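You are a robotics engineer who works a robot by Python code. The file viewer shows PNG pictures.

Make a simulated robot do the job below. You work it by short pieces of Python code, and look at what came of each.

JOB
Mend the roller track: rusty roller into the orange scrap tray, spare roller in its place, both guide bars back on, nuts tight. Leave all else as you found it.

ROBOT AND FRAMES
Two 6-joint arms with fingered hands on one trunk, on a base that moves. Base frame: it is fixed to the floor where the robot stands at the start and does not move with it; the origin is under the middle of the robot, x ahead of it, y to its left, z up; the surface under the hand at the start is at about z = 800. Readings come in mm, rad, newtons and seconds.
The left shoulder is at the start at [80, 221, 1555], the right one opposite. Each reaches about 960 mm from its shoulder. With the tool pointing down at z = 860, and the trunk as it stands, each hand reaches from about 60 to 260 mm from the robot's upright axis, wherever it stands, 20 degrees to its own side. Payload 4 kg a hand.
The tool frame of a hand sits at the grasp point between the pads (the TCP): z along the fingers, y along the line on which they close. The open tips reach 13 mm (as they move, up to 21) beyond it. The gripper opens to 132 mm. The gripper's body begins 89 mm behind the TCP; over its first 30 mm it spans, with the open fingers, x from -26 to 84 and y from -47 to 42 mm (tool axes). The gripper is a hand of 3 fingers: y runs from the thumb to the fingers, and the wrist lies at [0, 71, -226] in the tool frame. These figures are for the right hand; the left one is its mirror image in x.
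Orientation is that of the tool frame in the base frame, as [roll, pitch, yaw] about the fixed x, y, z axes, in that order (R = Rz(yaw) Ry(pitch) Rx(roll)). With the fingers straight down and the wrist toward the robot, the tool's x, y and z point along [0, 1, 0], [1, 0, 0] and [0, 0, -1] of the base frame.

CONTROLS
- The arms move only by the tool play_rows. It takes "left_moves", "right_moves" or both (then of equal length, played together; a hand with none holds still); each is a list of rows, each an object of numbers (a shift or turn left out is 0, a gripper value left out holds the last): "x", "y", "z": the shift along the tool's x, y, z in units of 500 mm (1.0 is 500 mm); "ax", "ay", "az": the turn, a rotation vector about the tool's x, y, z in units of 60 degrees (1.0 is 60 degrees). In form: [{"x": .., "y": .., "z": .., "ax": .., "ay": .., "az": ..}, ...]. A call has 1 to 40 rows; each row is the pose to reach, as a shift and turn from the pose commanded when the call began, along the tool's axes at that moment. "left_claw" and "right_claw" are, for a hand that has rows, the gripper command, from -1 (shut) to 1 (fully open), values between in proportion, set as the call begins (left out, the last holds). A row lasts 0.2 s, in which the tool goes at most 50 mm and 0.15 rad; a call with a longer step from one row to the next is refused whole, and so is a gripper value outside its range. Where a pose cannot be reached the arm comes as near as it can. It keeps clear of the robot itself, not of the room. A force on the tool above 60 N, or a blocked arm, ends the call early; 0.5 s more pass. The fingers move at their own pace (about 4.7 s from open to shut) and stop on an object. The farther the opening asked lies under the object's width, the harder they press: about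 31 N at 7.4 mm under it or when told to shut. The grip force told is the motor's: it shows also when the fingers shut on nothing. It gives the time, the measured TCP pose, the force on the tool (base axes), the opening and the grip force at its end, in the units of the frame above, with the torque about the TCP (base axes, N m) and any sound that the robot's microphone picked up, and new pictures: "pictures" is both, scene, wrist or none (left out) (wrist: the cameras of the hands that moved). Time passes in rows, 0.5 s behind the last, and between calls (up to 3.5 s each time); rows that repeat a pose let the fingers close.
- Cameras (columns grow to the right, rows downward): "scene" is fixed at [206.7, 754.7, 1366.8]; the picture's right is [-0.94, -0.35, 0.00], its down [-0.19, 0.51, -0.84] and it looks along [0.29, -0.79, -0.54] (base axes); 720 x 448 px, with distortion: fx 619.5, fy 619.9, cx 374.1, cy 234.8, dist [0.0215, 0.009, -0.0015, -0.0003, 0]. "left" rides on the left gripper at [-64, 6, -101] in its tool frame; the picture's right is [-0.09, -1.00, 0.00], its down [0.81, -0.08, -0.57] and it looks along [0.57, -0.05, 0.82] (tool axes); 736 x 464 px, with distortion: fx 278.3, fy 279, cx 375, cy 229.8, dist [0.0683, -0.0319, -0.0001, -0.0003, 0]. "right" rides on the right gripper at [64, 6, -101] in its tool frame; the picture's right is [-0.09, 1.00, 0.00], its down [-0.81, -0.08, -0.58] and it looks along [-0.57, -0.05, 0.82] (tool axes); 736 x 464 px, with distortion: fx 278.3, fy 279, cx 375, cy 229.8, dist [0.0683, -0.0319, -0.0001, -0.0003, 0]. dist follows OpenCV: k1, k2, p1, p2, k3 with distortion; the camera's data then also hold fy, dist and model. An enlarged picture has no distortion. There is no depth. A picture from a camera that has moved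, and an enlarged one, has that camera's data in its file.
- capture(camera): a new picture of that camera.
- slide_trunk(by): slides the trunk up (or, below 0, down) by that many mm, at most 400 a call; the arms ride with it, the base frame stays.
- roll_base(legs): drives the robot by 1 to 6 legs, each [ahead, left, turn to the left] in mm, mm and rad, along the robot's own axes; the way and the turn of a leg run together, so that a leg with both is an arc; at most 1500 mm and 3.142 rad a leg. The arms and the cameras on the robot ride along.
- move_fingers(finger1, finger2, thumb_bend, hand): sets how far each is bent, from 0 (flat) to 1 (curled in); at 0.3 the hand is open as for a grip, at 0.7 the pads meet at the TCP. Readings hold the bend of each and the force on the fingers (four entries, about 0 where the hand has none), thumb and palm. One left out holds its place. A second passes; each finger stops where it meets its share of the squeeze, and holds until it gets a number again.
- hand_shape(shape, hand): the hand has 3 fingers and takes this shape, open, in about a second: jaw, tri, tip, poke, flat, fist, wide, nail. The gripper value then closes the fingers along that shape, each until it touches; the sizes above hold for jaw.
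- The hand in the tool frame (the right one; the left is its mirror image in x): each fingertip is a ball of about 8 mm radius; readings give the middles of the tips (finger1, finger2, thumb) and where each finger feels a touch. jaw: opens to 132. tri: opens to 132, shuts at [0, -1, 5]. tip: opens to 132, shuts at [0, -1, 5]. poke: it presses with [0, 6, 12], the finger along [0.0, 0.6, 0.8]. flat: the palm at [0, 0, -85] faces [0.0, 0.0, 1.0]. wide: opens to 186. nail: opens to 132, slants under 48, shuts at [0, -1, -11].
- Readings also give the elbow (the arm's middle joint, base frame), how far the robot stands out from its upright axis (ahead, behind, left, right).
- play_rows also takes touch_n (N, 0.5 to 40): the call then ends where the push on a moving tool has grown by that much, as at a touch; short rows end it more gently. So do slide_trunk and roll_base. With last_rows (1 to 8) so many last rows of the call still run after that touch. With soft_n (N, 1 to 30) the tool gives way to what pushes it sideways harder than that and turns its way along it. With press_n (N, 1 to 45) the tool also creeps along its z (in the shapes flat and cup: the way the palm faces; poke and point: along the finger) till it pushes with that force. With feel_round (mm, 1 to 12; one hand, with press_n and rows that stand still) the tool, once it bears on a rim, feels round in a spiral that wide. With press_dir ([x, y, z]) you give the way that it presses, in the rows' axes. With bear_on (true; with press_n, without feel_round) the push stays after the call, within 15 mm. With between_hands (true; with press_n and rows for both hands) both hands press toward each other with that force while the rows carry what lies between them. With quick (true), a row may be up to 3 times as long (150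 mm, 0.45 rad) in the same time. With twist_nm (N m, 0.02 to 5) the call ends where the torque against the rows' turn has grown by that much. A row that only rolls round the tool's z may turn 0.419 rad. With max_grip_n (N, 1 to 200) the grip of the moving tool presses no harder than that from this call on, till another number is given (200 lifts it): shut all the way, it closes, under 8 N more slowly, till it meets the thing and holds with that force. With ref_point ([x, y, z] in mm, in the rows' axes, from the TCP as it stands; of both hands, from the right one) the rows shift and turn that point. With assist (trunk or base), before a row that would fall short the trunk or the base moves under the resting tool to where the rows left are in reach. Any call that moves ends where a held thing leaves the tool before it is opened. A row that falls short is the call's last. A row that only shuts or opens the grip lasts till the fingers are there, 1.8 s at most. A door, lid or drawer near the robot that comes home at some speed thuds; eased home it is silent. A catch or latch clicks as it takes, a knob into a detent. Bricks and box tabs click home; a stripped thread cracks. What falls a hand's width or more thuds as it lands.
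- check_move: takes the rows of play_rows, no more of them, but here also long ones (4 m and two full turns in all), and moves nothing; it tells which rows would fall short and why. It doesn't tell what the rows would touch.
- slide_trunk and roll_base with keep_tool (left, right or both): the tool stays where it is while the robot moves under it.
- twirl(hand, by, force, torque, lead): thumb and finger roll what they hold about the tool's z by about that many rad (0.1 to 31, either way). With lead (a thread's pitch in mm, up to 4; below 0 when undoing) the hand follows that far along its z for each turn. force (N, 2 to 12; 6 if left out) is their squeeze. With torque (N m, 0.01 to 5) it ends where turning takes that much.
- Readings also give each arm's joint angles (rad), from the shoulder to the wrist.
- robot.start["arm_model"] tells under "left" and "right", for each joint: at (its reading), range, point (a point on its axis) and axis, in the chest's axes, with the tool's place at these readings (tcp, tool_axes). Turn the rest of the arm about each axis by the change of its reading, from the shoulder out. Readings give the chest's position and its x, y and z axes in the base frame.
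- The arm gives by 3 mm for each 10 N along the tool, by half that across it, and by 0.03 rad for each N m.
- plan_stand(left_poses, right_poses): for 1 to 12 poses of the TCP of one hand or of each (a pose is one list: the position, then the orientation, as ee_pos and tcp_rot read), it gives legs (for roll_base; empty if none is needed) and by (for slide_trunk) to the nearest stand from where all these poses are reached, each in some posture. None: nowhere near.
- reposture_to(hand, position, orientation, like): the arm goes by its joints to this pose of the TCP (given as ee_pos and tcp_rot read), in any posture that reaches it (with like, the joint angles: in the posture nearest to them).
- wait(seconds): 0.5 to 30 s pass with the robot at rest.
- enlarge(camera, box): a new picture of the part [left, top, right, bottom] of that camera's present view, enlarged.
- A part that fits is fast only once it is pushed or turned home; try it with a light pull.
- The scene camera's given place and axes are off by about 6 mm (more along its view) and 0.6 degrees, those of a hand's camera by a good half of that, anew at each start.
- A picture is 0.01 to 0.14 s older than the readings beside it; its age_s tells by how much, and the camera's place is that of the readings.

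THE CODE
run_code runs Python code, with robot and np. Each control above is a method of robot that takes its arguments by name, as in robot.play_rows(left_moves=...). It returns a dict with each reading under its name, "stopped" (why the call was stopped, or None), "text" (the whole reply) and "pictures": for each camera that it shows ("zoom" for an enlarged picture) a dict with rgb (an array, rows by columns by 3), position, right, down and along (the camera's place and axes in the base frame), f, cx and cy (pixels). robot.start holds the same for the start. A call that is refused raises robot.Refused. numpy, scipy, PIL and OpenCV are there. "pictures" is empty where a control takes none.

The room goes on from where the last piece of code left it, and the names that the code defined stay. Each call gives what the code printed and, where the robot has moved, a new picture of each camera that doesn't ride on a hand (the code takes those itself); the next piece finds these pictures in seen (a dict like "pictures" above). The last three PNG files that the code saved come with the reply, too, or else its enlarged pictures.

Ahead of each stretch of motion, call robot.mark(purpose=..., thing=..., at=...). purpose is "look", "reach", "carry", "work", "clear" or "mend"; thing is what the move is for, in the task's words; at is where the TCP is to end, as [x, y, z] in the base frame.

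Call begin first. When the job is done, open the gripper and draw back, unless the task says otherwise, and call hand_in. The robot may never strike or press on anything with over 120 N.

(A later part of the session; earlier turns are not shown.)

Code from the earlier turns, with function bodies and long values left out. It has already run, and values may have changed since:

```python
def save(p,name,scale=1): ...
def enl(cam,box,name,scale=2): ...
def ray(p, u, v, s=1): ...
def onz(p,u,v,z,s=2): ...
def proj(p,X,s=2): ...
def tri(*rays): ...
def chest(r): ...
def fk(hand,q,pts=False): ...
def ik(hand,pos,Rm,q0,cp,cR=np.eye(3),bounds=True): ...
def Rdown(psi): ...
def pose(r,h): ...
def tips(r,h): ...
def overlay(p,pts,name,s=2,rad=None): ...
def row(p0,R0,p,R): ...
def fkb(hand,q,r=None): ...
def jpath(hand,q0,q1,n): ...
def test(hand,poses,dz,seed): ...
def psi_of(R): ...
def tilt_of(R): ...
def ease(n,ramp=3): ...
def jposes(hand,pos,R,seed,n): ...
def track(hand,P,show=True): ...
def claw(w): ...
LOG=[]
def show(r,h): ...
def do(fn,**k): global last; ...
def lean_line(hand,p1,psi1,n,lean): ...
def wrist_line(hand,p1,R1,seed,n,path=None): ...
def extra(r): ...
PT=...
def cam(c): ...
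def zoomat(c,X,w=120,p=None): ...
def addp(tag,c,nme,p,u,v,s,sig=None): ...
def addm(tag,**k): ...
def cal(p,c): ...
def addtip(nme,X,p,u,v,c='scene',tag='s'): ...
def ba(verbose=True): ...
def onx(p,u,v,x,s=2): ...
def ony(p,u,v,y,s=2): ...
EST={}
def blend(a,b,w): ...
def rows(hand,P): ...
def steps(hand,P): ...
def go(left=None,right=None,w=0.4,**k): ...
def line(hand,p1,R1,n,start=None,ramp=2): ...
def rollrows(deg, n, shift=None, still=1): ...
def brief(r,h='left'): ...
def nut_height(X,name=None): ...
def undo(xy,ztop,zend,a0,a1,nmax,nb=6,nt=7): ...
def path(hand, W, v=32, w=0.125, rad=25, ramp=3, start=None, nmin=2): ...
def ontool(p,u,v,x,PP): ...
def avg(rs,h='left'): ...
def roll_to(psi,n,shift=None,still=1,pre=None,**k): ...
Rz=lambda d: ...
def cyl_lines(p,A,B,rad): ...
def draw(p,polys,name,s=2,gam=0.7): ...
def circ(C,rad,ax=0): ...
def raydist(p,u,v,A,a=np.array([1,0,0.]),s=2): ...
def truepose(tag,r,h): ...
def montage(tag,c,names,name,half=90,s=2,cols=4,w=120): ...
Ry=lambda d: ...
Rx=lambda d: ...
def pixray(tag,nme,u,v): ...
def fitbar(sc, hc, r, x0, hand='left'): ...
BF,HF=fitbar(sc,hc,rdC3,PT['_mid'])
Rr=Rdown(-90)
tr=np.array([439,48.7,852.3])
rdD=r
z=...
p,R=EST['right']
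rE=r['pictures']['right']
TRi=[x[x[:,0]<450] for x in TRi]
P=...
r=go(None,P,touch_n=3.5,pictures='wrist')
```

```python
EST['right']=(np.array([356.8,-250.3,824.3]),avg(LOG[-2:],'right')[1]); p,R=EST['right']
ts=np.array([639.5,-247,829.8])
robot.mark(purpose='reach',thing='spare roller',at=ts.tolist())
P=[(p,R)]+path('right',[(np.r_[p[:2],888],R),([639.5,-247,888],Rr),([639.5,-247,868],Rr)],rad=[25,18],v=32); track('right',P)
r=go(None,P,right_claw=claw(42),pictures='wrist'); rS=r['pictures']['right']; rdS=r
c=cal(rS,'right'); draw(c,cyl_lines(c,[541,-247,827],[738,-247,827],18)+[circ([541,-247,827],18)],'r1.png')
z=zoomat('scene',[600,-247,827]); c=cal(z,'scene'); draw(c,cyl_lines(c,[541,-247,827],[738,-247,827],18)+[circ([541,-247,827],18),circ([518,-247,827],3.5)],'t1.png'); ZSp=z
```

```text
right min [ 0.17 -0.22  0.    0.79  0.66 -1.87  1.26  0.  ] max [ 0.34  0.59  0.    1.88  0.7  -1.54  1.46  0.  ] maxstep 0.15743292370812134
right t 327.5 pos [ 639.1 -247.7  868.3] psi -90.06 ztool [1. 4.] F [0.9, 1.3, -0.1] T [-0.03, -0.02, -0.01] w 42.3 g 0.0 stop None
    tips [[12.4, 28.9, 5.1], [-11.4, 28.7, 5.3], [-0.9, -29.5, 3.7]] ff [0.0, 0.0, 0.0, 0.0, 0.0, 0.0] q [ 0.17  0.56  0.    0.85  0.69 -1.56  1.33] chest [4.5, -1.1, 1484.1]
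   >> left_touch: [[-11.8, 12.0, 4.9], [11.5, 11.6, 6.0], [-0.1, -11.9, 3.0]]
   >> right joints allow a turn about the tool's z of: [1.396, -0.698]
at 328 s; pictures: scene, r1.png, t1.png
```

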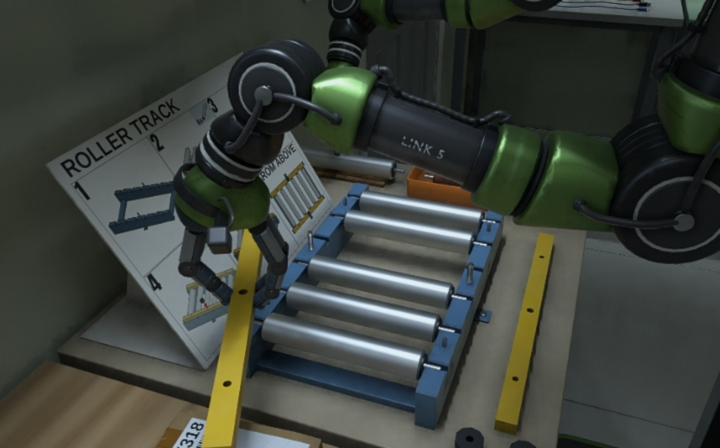

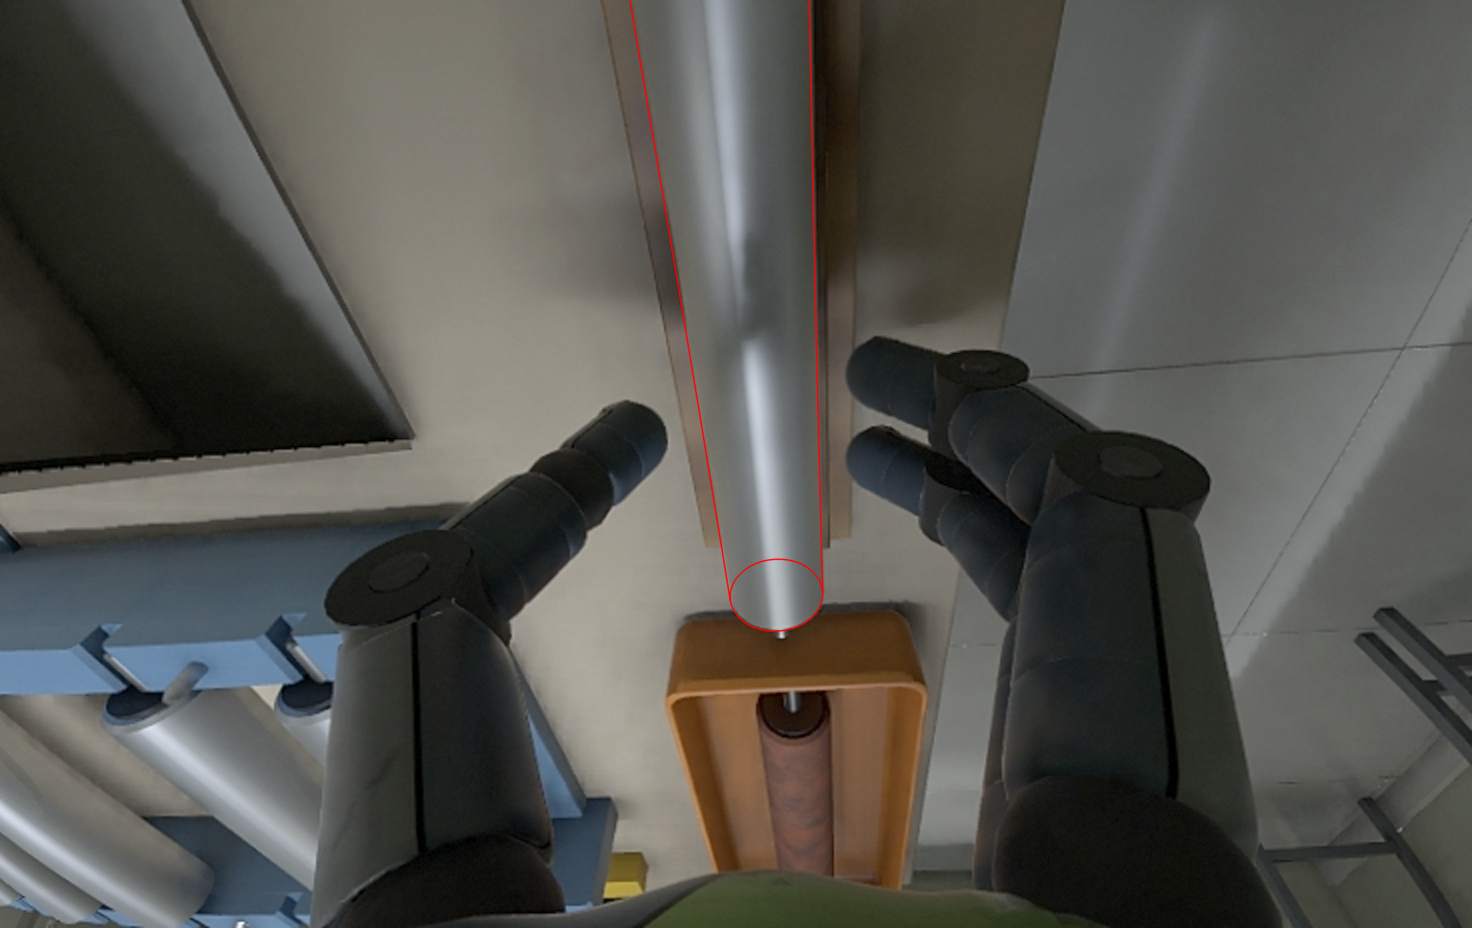

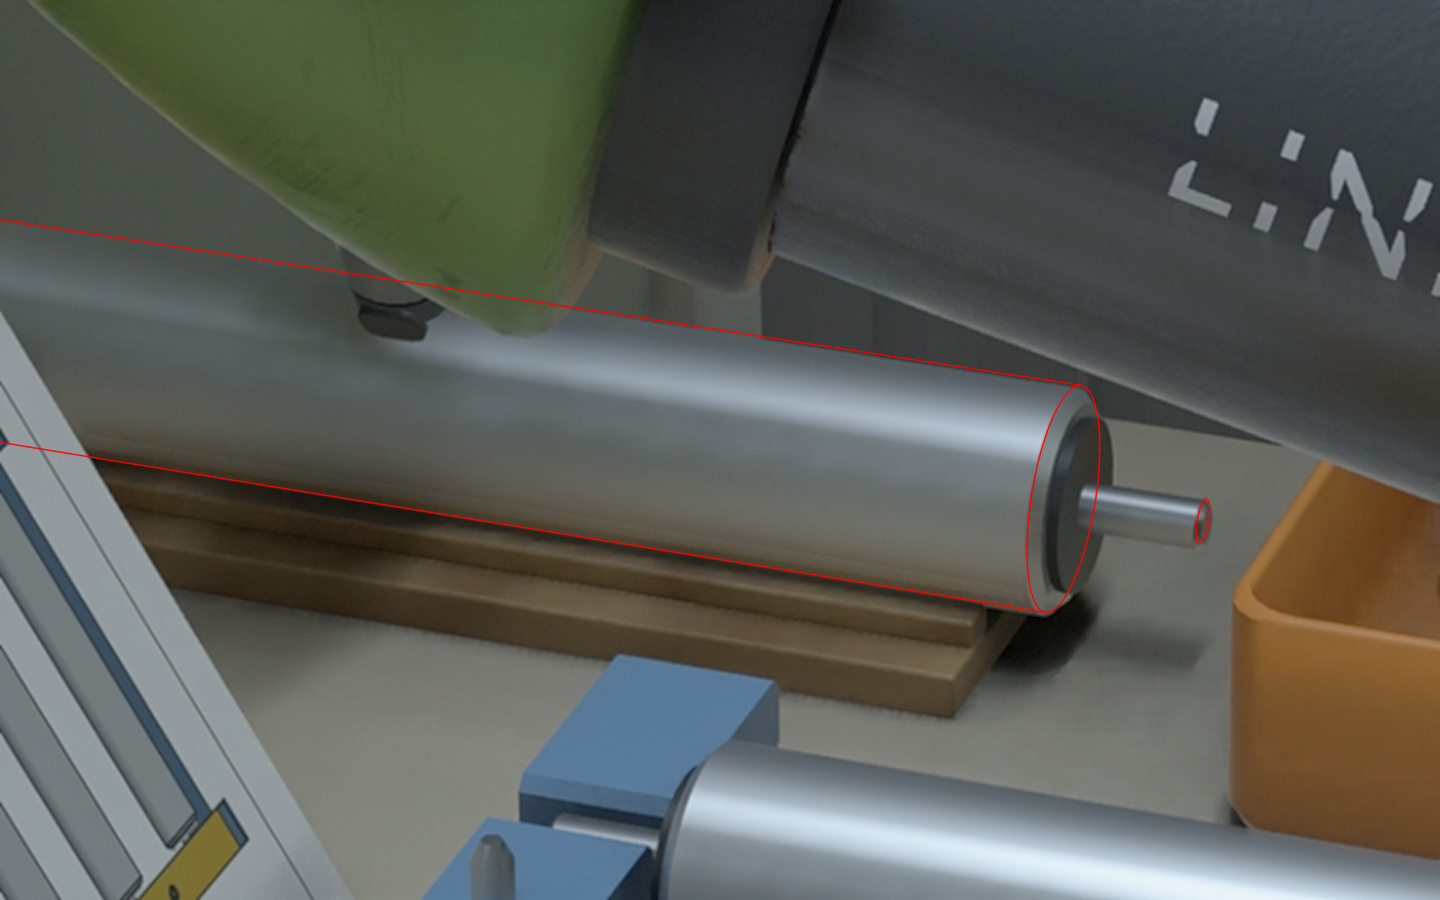

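```python
ts=np.array([639.3,-246.7,829.6])
P=[(np.r_[ts[:2],z],Rr) for z in (863,858,853,848,843,838,834.3,831.3,829.6)]
r=go(None,P,touch_n=4,w=0.2); assert not r['stopped']
r=go(None,[EST['right']]*2,right_claw=-1,max_grip_n=22,w=0.15)
assert 28<r['right_gripper_width']<36
robot.mark(purpose='carry',thing='spare roller',at=[439,49.3,852.5])
p,R=EST['right']
r=go(None,[(p+[0,0,d],R) for d in (3,8,13)],touch_n=14,w=0.15,pictures='wrist'); save(r['pictures']['right'],'r1.png',1)
z=zoomat('scene',[600,-247,827]); c=cal(z,'scene'); draw(c,cyl_lines(c,[541,-247,839.7],[738,-247,839.7],18)+[circ([541,-247,839.7],18),circ([518,-247,839.7],3.5)],'t1.png',1)
```

```text
right t 330.1 pos [ 639.2 -246.3  830.3] psi -90.06 ztool [3. 4.] F [0.8, -0.3, 0.2] T [-0.01, 0.01, 0.01] w 42.3 g 0.1 stop None
    tips [[12.4, 28.9, 5.1], [-11.4, 28.7, 5.3], [-0.9, -29.5, 3.7]] ff [0.0, 0.1, 0.0, 0.1, 0.0, 0.0] q [ 0.17  0.63  0.    0.61  0.7  -1.42  1.22] chest [4.8, -1.0, 1484.1]
   >> left_touch: [[-12.2, 12.5, 4.3], [12.2, 11.7, 5.4], [-0.1, -12.3, 2.7]]
   >> right joints allow a turn about the tool's z of: [1.396, -0.175]
right t 332.1 pos [ 638.3 -245.   832.5] psi -90.06 ztool [3. 4.] F [0.3, 0.3, -1.0] T [-0.01, 0.0, -0.02] w 32.4 g 22.0 stop None
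    tips [[12.2, 23.9, 5.9], [-11.7, 23.3, 5.2], [-0.1, -22.5, 3.3]] ff [10.3, 10.4, 0.0, 0.0, 20.5, 0.0] q [ 0.17  0.62  0.    0.62  0.7  -1.43  1.23] chest [5.8, -0.4, 1484.6]
   >> left_mean force: [0.07, 0.05, -1.64]
   >> left_touch: [[-12.1, 12.1, 5.7], [12.1, 12.3, 4.3], [-0.8, -12.1, 2.9]]
   >> right_mean force: [-0.05, -0.17, 0.11]
   >> right_touch: [[11.8, 19.1, 4.7], [-12.2, 20.0, 4.9], [-0.4, -16.7, 3.6]]
   >> right joints allow a turn about the tool's z of: [1.396, -0.175]
right t 334.0 pos [ 639.4 -247.   844.5] psi -90.06 ztool [3. 4.] F [-0.1, -0.5, -3.4] T [0.01, 0.0, -0.01] w 32.4 g 22.5 stop None
    tips [[12.2, 23.9, 5.9], [-11.7, 23.3, 5.2], [-0.1, -22.5, 3.3]] ff [10.4, 10.4, 0.0, 0.1, 20.5, 0.0] q [ 0.17  0.6   0.    0.71  0.69 -1.48  1.27] chest [5.8, -0.4, 1484.6]
   >> left_touch: [[-11.9, 11.1, 5.3], [12.2, 11.8, 5.6], [-0.3, -12.4, 2.8]]
   >> right_touch: [[12.0, 18.8, 4.9], [-12.7, 18.9, 4.5], [-0.4, -16.6, 3.6]]
   >> right joints allow a turn about the tool's z of: [1.396, -0.349]
at 334 s; pictures: scene, r1.png, t1.png
```

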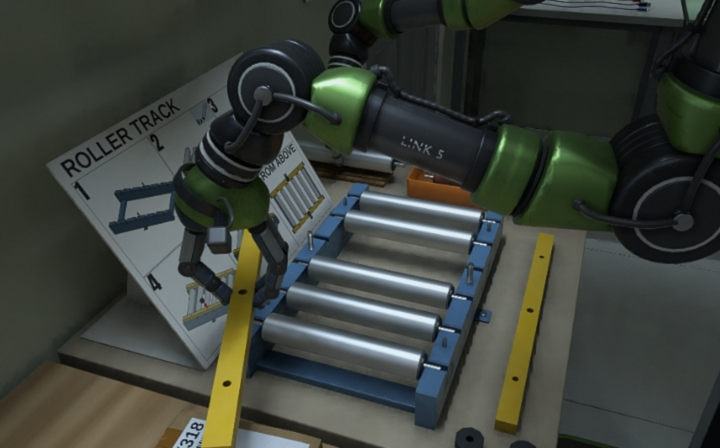

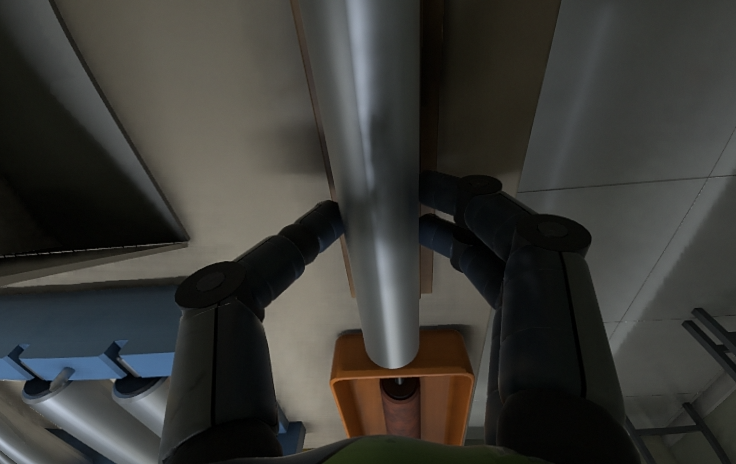

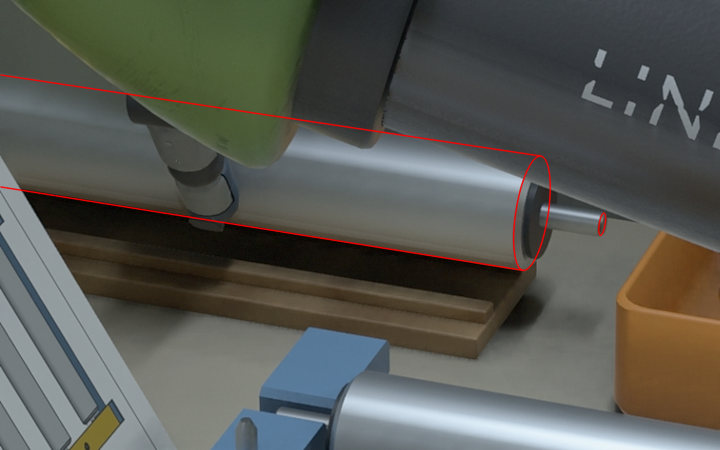

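```python
p,R=EST['right']
P=path('right',[([632,-246,900],Rr),([465,-195,910],Rr),([439,49.2,910],Rr),([439,49.2,884],Rr)],rad=[30,70,16],v=32); track('right',P); print([x[0].round().tolist() for x in P])
r=go(None,P,pictures='wrist'); rT=r['pictures']['right']; rdT=r
def rolmodel(c,C,yaw=0,pit=0):
    a=np.array([1,yaw,pit]); C=np.array(C,float)
    return cyl_lines(c,C-98.3*a,C+98.3*a,18)+[circ(C-98.3*a,18),circ(C+98.3*a,18),circ(C-121.3*a,3.5),circ(C+121.3*a,3.5)]
C0=[439.1,48.7,880]
ZT1=zoomat('scene',[345,49,868]); c=cal(ZT1,'scene'); draw(c,rolmodel(c,C0),'t1.png')
ZT2=zoomat('scene',[535,49,868]); c=cal(ZT2,'scene'); draw(c,rolmodel(c,C0),'t2.png')
ZT3=zoomat('right',[365,49,868],300); c=cal(ZT3,'right'); draw(c,cyl_lines(c,[341,48.7,880],[450,48.7,880],18)+[circ([340.8,48.7,880],18),circ(PT['studN'],3,2)],'t3.png')
```

```text
right min [-0.51 -0.01  0.    0.72  0.61 -1.77  1.28  0.  ] max [ 0.17  0.6   0.    1.77  0.71 -1.33  2.07  0.  ] maxstep 0.18382631630235302
[[638.0, -246.0, 850.0], [636.0, -246.0, 868.0], [626.0, -244.0, 893.0], [599.0, -236.0, 902.0], [569.0, -227.0, 904.0], [540.0, -218.0, 906.0], [511.0, -207.0, 907.0], [486.0, -190.0, 909.0], [468.0, -165.0, 910.0], [459.0, -136.0, 910.0], [455.0, -105.0, 910.0], [452.0, -75.0, 910.0], [449.0, -44.0, 910.0], [446.0, -13.0, 910.0], [442.0, 17.0, 910.0], [440.0, 44.0, 907.0], [439.0, 49.0, 891.0], [439.0, 49.0, 884.0]]
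right t 338.1 pos [438.7  50.6 882.1] psi -90.06 ztool [ 2. -3.] F [0.0, -0.9, -2.5] T [-0.01, 0.01, -0.03] w 31.9 g 21.6 stop None
    tips [[11.8, 22.2, 5.7], [-12.1, 23.1, 5.4], [-0.1, -22.5, 3.3]] ff [10.1, 10.1, 0.0, 0.0, 20.0, 0.0] q [-0.51  0.07  0.    1.6   0.61 -1.33  2.04] chest [3.1, 1.1, 1483.8]
   >> left_touch: [[-11.8, 12.7, 4.5], [11.6, 11.7, 5.0], [-0.2, -12.0, 2.7]]
   >> right_touch: [[11.7, 17.8, 4.3], [-11.8, 17.8, 5.1], [-0.3, -16.8, 4.0]]
   >> right joints allow a turn about the tool's z of: [0.698, -1.222]
at 338 s; pictures: scene, t1.png, t2.png, t3.png
```

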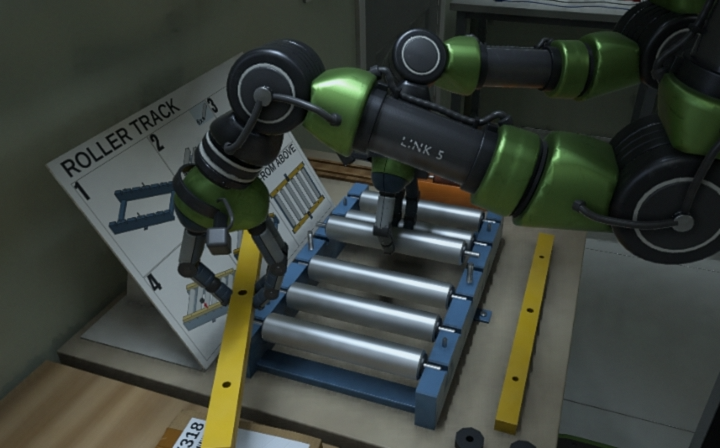

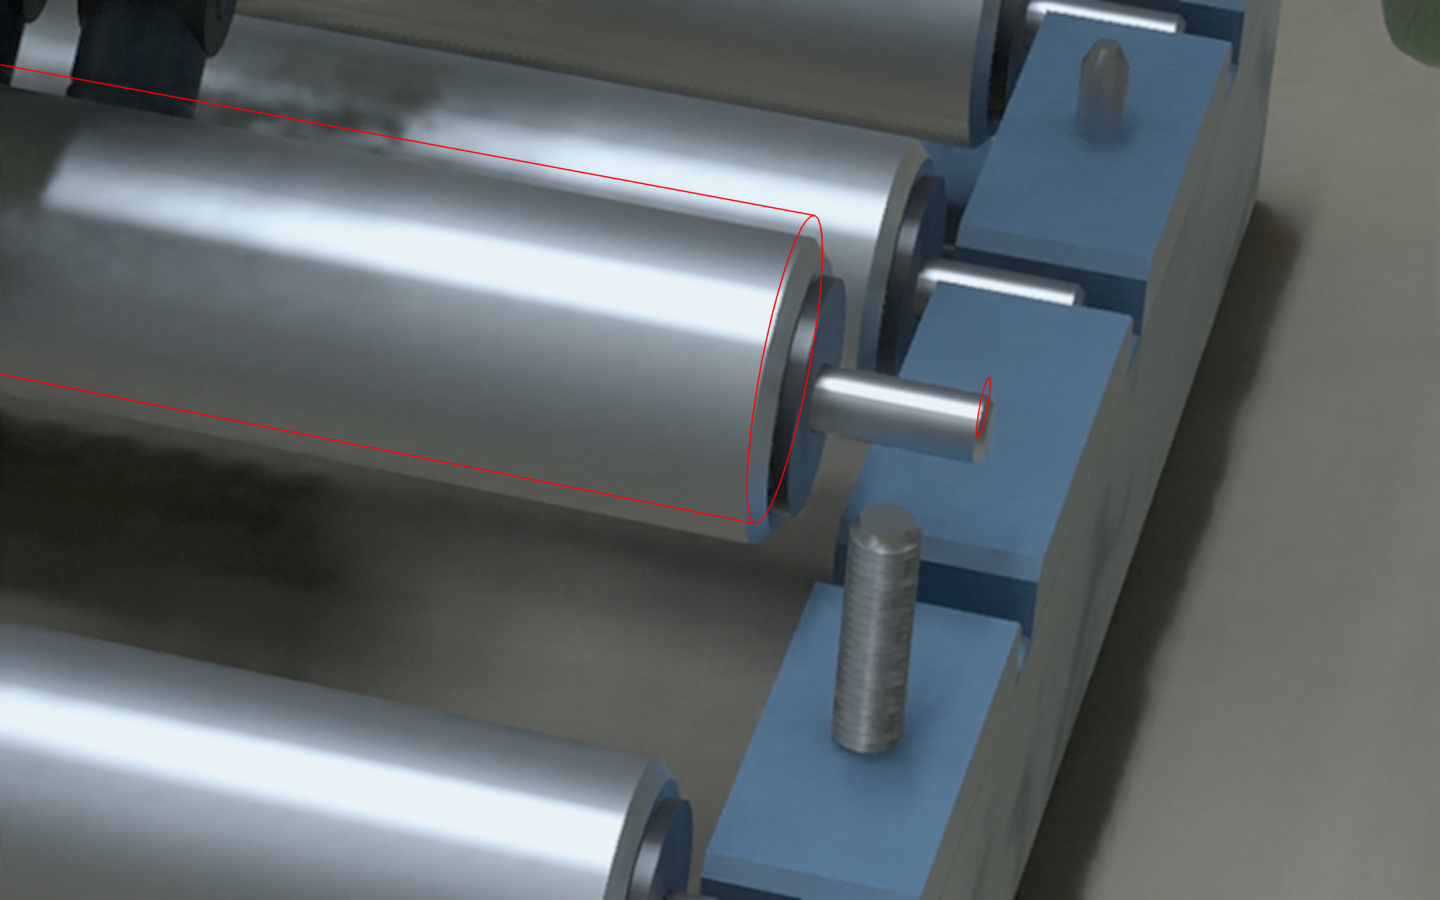

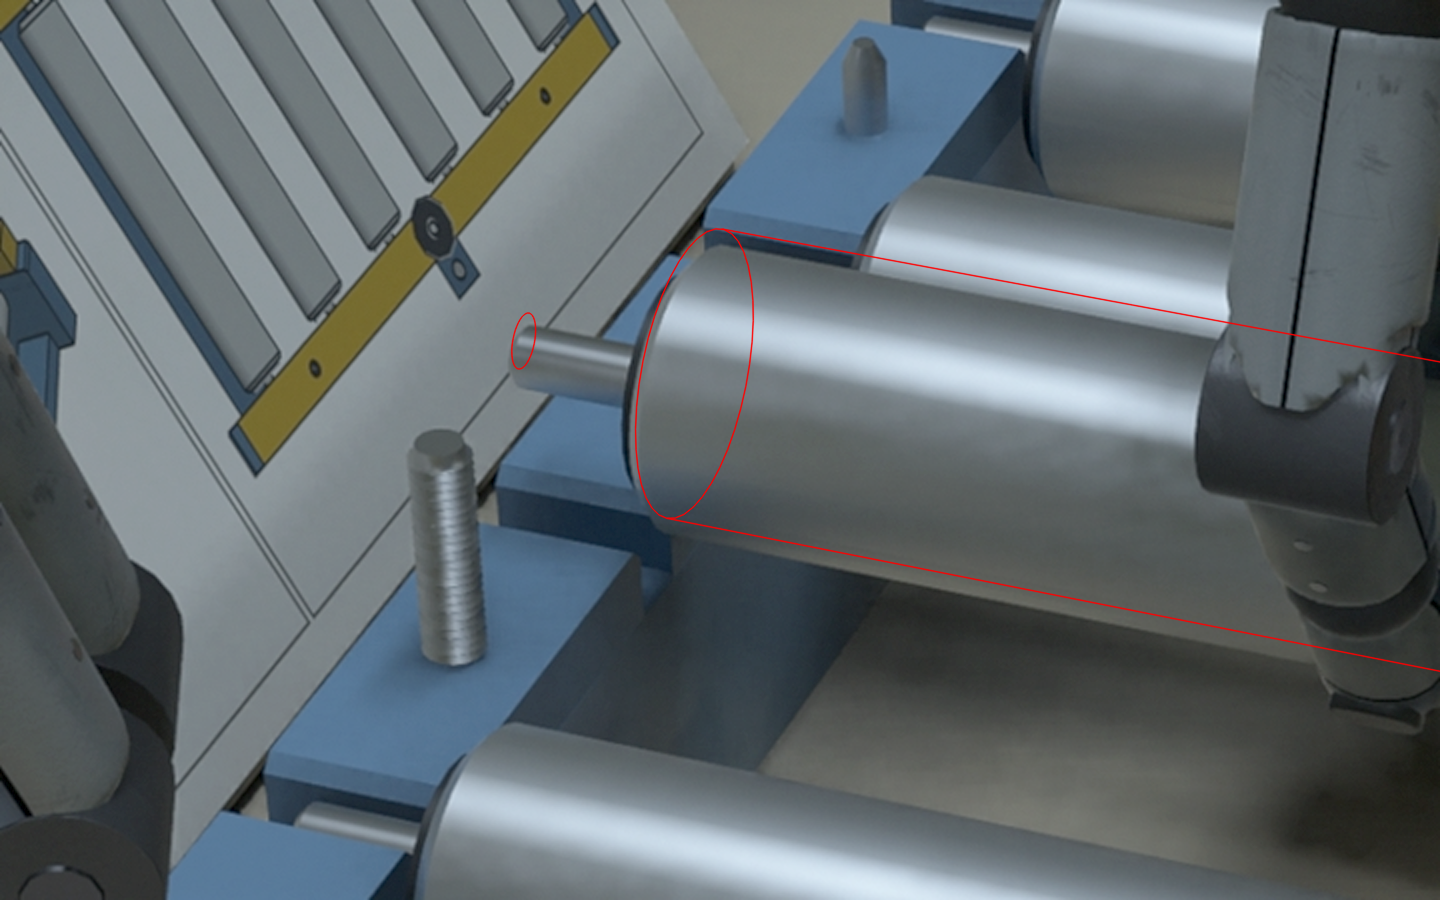

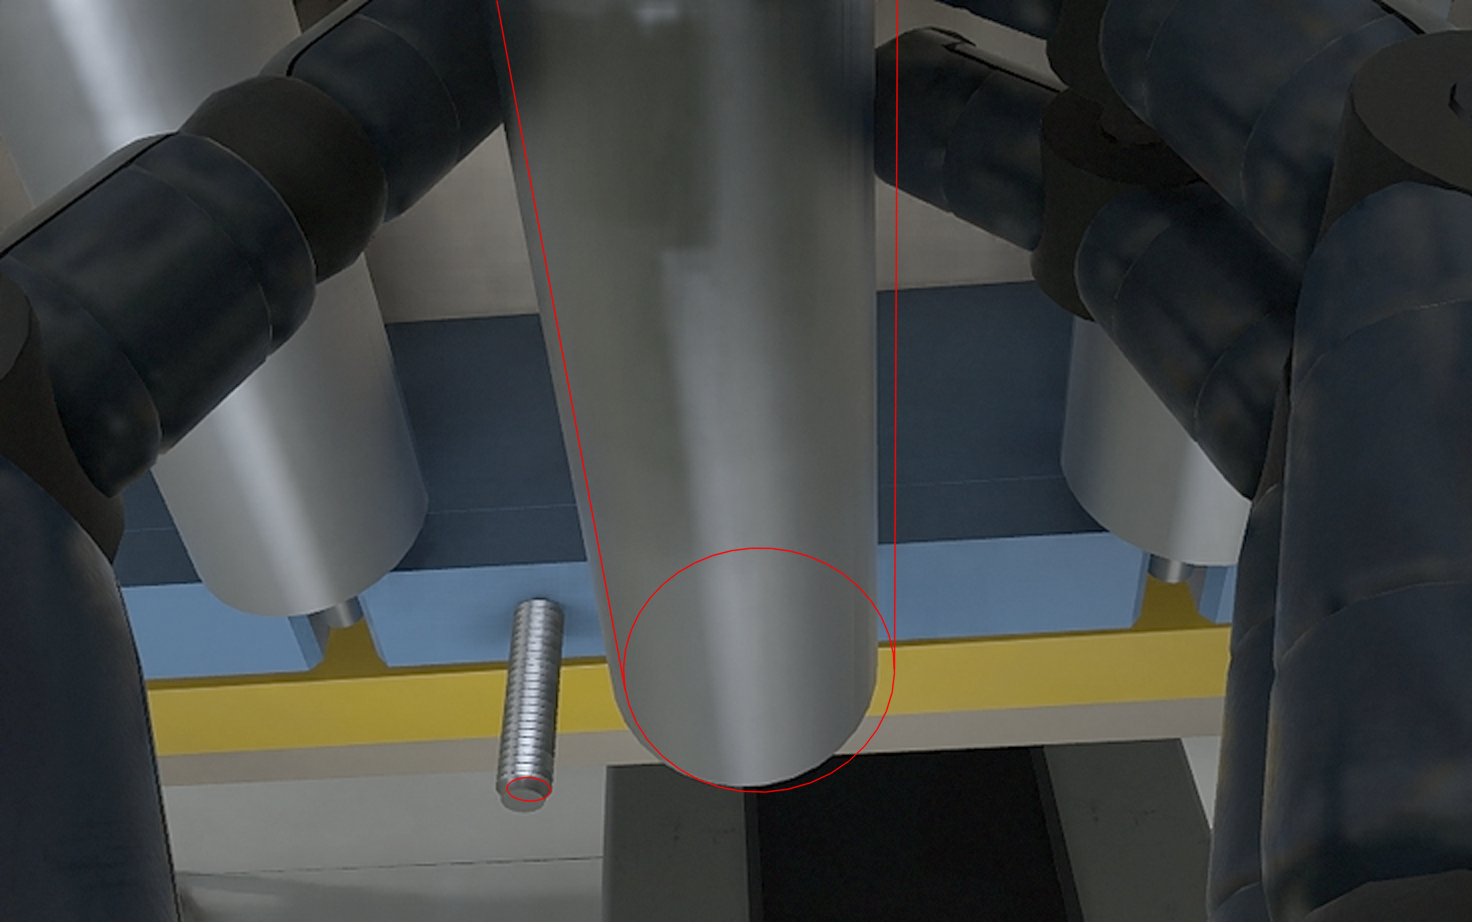

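```python
p,R=EST['right']; R2=Rz(0.25)@R
P=[(p+[0,-0.9*min(1,d/8),-d],R2) for d in (4,9,14,18,21,23.5,25.5,27,28.3,29.5,30.7,32)]
r=go(None,P,touch_n=4.5); rdT2=r
C0=[439.1,48.65,849.6]
z=zoomat('scene',[345,49,868]); c=cal(z,'scene'); draw(c,rolmodel(c,C0),'t1.png')
z=zoomat('scene',[535,49,868]); c=cal(z,'scene'); draw(c,rolmodel(c,C0),'t2.png')
```

```text
right t 341.3 pos [439.4  49.7 853. ] psi -90.11 ztool [ 2. -3.] F [0.2, -1.1, -3.4] T [-0.04, 0.0, 0.01] w 31.6 g 22.0 stop stopped in row 12 (right hand): the force on the tool changed by as much as was asked; the commanded pose now lies on the row's line, as far along as the tool got
    tips [[11.8, 22.2, 5.7], [-12.1, 23.1, 5.4], [-0.1, -22.5, 3.3]] ff [10.5, 10.6, 0.0, 0.0, 20.0, 0.0] q [-0.51  0.07  0.    1.51  0.62 -1.26  1.99] chest [3.2, 1.0, 1483.7]
   >> left_touch: [[-12.1, 10.9, 4.7], [12.3, 11.7, 5.2], [-0.4, -11.7, 3.3]]
   >> right_touch: [[11.1, 17.7, 4.0], [-11.8, 18.0, 4.4], [0.5, -16.8, 3.9]]
   >> right joints allow a turn about the tool's z of: [0.698, -1.396]
   >> stopped in row 12 (right hand): the force on the tool changed by as much as was asked; the commanded pose now lies on the row's line, as far along as the tool got
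at 341 s; pictures: scene, t1.png, t2.png
```

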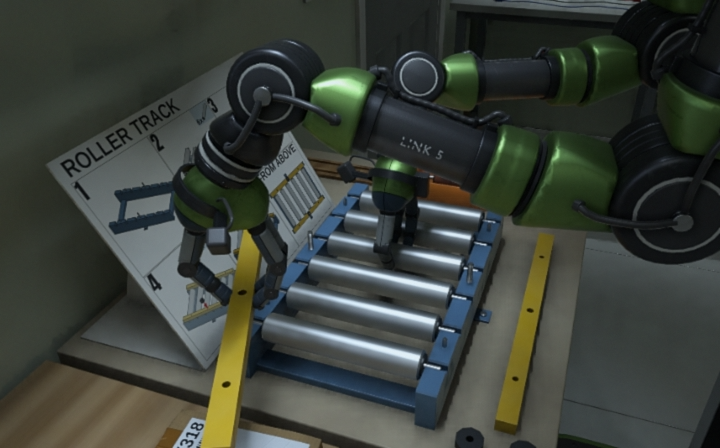

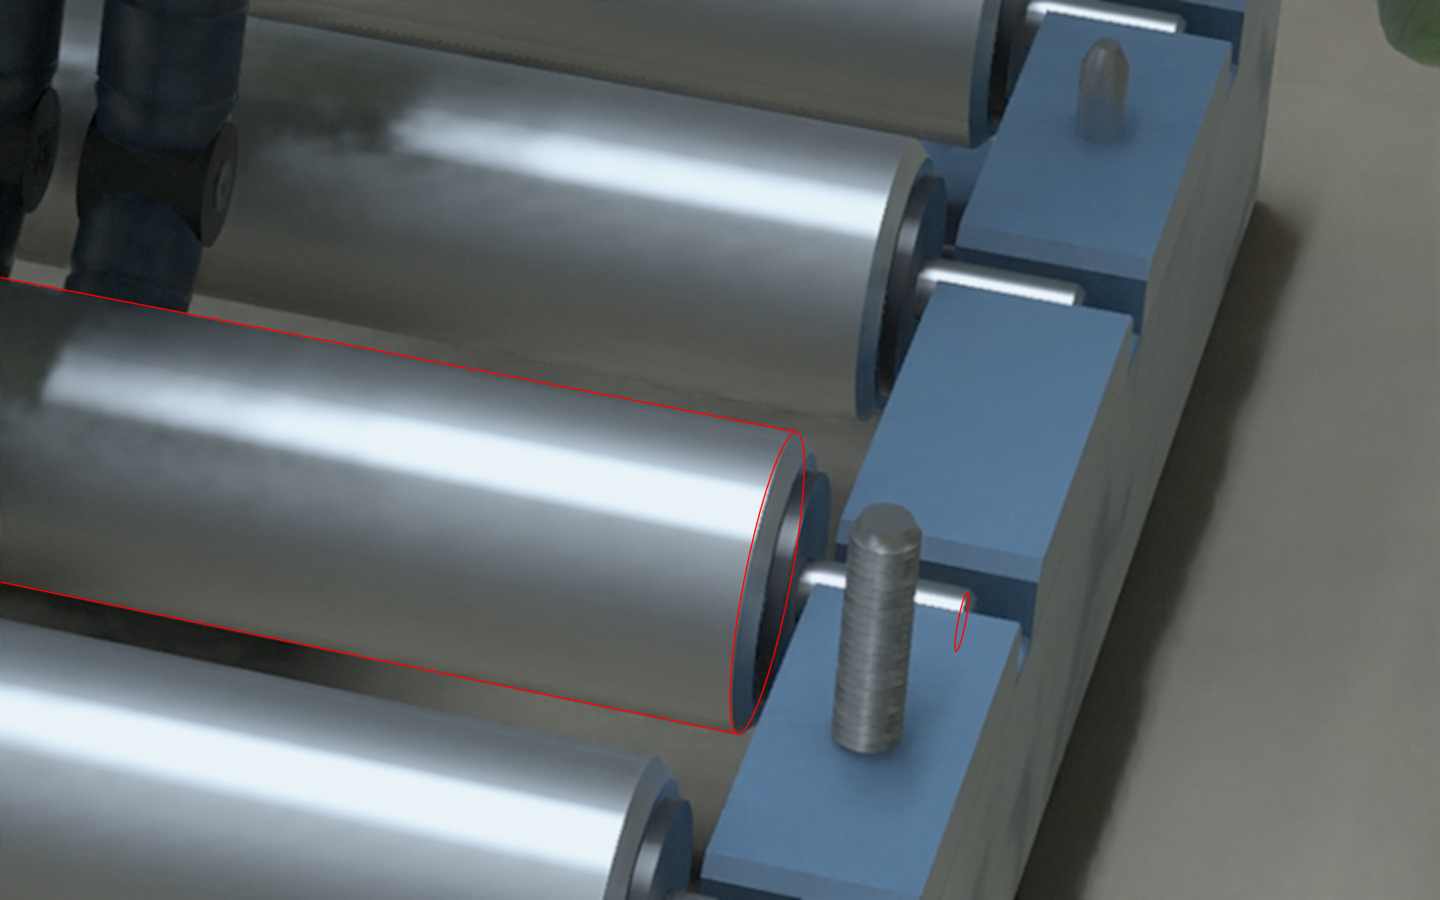

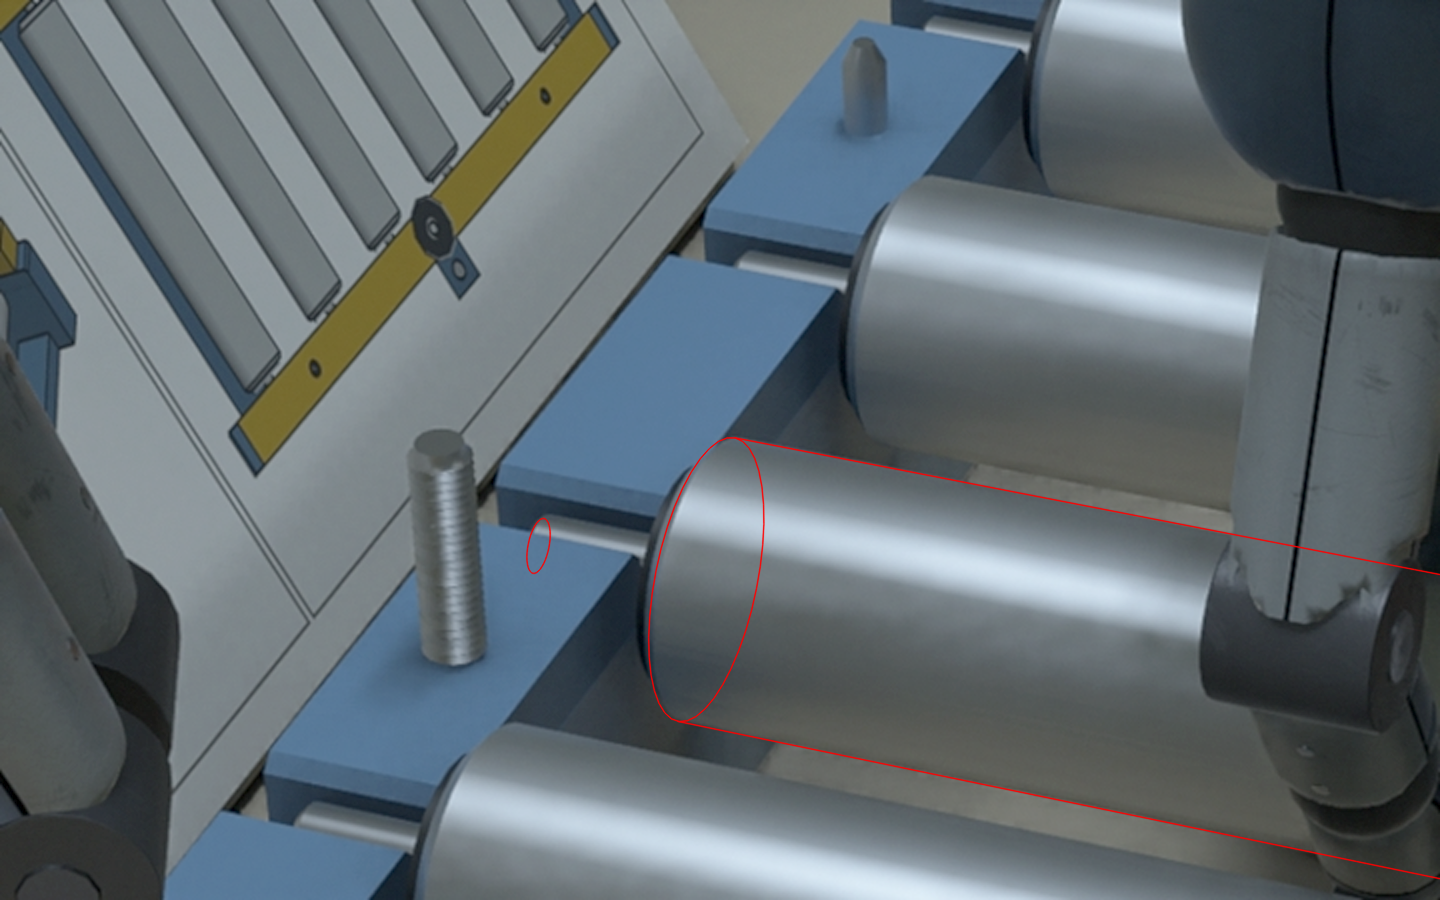

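```python
def hand_for(Bt,B,H):
    Q=Bt[1]@B[1].T; return np.array(Bt[0])+Q@(H[0]-B[0]),Q@H[1]
FT=(np.array([556.25,81.42,873.7]),Rz(0.08))
EST['right']=(np.array([439.1,49.5,853.3]),avg(LOG[-2:],'right')[1]); p,R=EST['right']
EST['left']=blend(EST['left'],avg(LOG[-8:],'left'),0.7); print(EST['left'][0])
robot.mark(purpose='clear',thing='spare roller',at=[439,49.5,900])
r=go(None,[(p,R)]+line('right',p+[0,0,47],R,4),right_claw=claw(42))
Ht=hand_for((FT[0]+[0,0,37],FT[1]),BF,HF); print(Ht[0],psi_of(Ht[1]))
PLb=path('left',[(Ht[0]+[0,0,12],Ht[1]),Ht],rad=10,v=30)
PRb=path('right',[([440,20,930],Rr),([445,-205,965],Rr)],rad=20,v=40,nmin=len(PLb)); print(len(PLb),len(PRb)); track('left',PLb); track('right',PRb)
robot.mark(purpose='carry',thing='far guide bar',at=(Ht[0]-[0,0,37]).round(1).tolist())
r=go(PLb,PRb); rdC4=r
montage('s13','scene',['_hFR','_mid','_hFL','_cFRi','_cFRo','_cFLi','_cFLo'],'m1.png')
montage('l13','left',['_hFR','_cFRi','_cFRo','_mid'],'m2.png')
```

```text
[526.53 304.29 950.26]
right t 344.0 pos [438.9  50.2 900.1] psi -90.11 ztool [ 2. -3.] F [-0.5, -0.7, -0.5] T [0.0, 0.0, 0.01] w 42.4 g 0.1 stop None
    tips [[12.1, 29.8, 4.6], [-11.8, 28.4, 4.7], [-0.1, -29.3, 4.3]] ff [0.0, 0.0, 0.0, 0.0, 0.0, 0.1] q [-0.51  0.07  0.    1.66  0.61 -1.37  2.07] chest [2.8, 1.1, 1483.8]
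   >> left_touch: [[-11.7, 11.7, 3.7], [11.5, 12.4, 5.0], [-0.1, -12.1, 3.6]]
   >> right joints allow a turn about the tool's z of: [0.698, -1.047]
[555.9   80.49 909.9 ] -179.81548717713255
11 11
left min [-0.32  0.06  0.    1.56 -0.21 -1.24 -2.87  0.  ] max [ 0.14  0.17  0.    1.81 -0.17 -1.13 -2.79  0.  ] maxstep 0.061967890992568185
right min [-0.5  -0.02  0.    1.66  0.61 -1.93  1.69  0.  ] max [ 0.15  0.08  0.    1.92  0.75 -1.39  2.06  0.  ] maxstep 0.08625691013266278
left t 347.5 pos [554.9  79.9 910.6] psi 179.98 ztool [-64.  -2.] F [0.2, 0.5, -1.3] T [0.0, -0.01, -0.02] w 20.3 g 19.8 stop None
    tips [[-12.1, 16.1, 4.7], [11.6, 16.9, 4.9], [0.1, -18.4, 3.2]] ff [9.5, 10.5, 0.0, 0.0, 20.0, 0.1] q [-0.33  0.15  0.    1.59 -0.21 -1.14 -2.79] chest [4.5, -0.5, 1484.6]
right t 347.5 pos [ 446.5 -206.1  964.7] psi -89.60 ztool [ 2. -1.] F [-0.2, 0.4, 0.1] T [0.01, 0.01, 0.03] w 42.4 g 0.1 stop None
    tips [[12.1, 29.8, 4.6], [-11.8, 28.4, 4.7], [-0.1, -29.3, 4.3]] ff [0.0, 0.0, 0.0, 0.1, 0.0, 0.0] q [ 0.15 -0.01  0.    1.94  0.75 -1.94  1.69] chest [4.5, -0.5, 1484.6]
   >> left_touch: [[-12.4, 12.5, 5.0], [11.3, 11.9, 4.6], [-0.2, -12.5, 2.5]]
   >> left joints allow a turn about the tool's z of: [0.175, -1.745]
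   >> right joints allow a turn about the tool's z of: [1.396, 0.0]
at 348 s; pictures: scene, m1.png, m2.png
```

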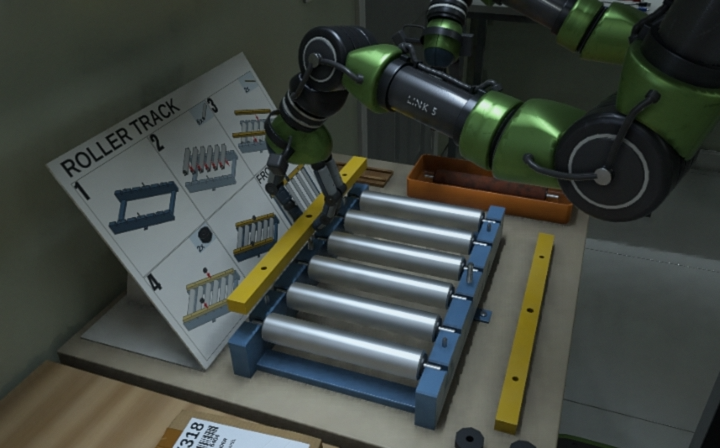

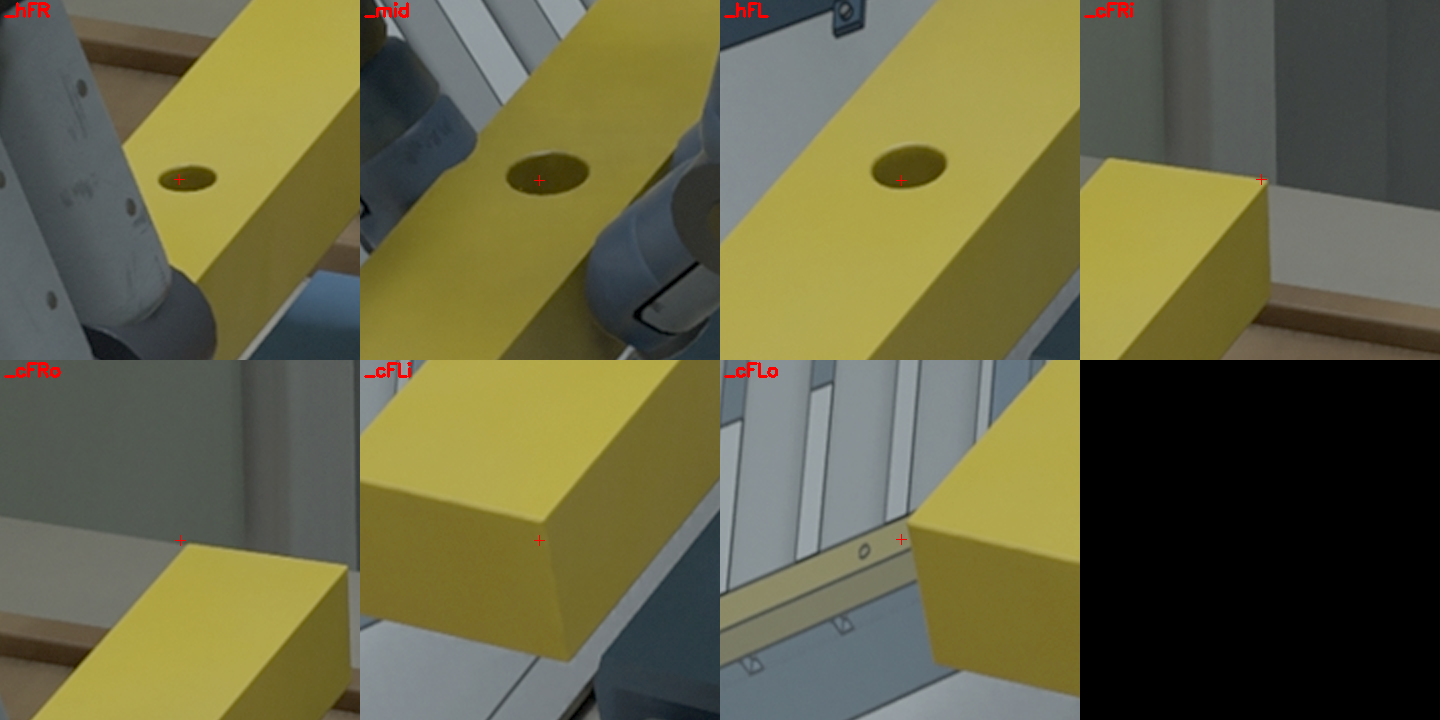

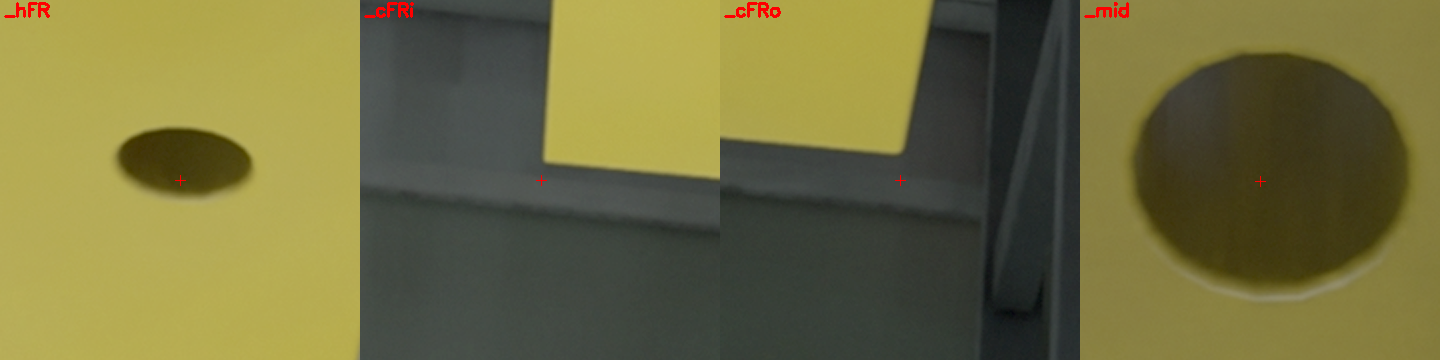

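```python
sc={'_hR':pixray('s13','_hFR',187,178),'_mid':pixray('s13','_mid',547,173),'_hL':pixray('s13','_hFL',909,166),'_cR-':pixray('s13','_cFRi',1267,180),'_cR+':pixray('s13','_cFRo',188,543),'_cL-':pixray('s13','_cFLi',545,522),'_cL+':pixray('s13','_cFLo',909,521),'_bL-':pixray('s13','_cFLi',569,661),'_bL+':pixray('s13','_cFLo',934,662)}
hc={'_hR':pixray('l13','_hFR',184,163),'_cR-':pixray('l13','_cFRi',543,162),'_cR+':pixray('l13','_cFRo',903,154),'_mid':pixray('l13','_mid',1272,174)}
BF2,HF2=fitbar(sc,hc,rdC4,PT['_mid'])
def camat(p,c,r,H,hand):
    q=cal(p,c); p0,R0_=pose(r,hand); Q=H[1]@R0_.T; q['position']=H[0]+Q@(q['position']-p0)
    for k in('right','down','along'): q[k]=Q@q[k]
    return q
z=robot.enlarge(camera='left',box=[180,0,520,214])['pictures']['zoom']; c=camat(z,'left',rdC4,HF2,'left'); ZL=z
polys=[]
for k in range(-1,3): polys+=cyl_lines(c,[470,48.55+66*k,849.6],[537,48.4+66*k,849.6],18)
draw(c,polys,'t1.png')
```

```text
bar top centre [555.93  79.87 910.76] +- [0.4  0.71 0.53] rot deg [0.27 0.7  0.05] +- [0.06 0.29 0.04] hand corr [-0.76 -1.53  0.56] [ 0.72 -0.29  2.13] cost 12.3
at 348 s; pictures: t1.png
```

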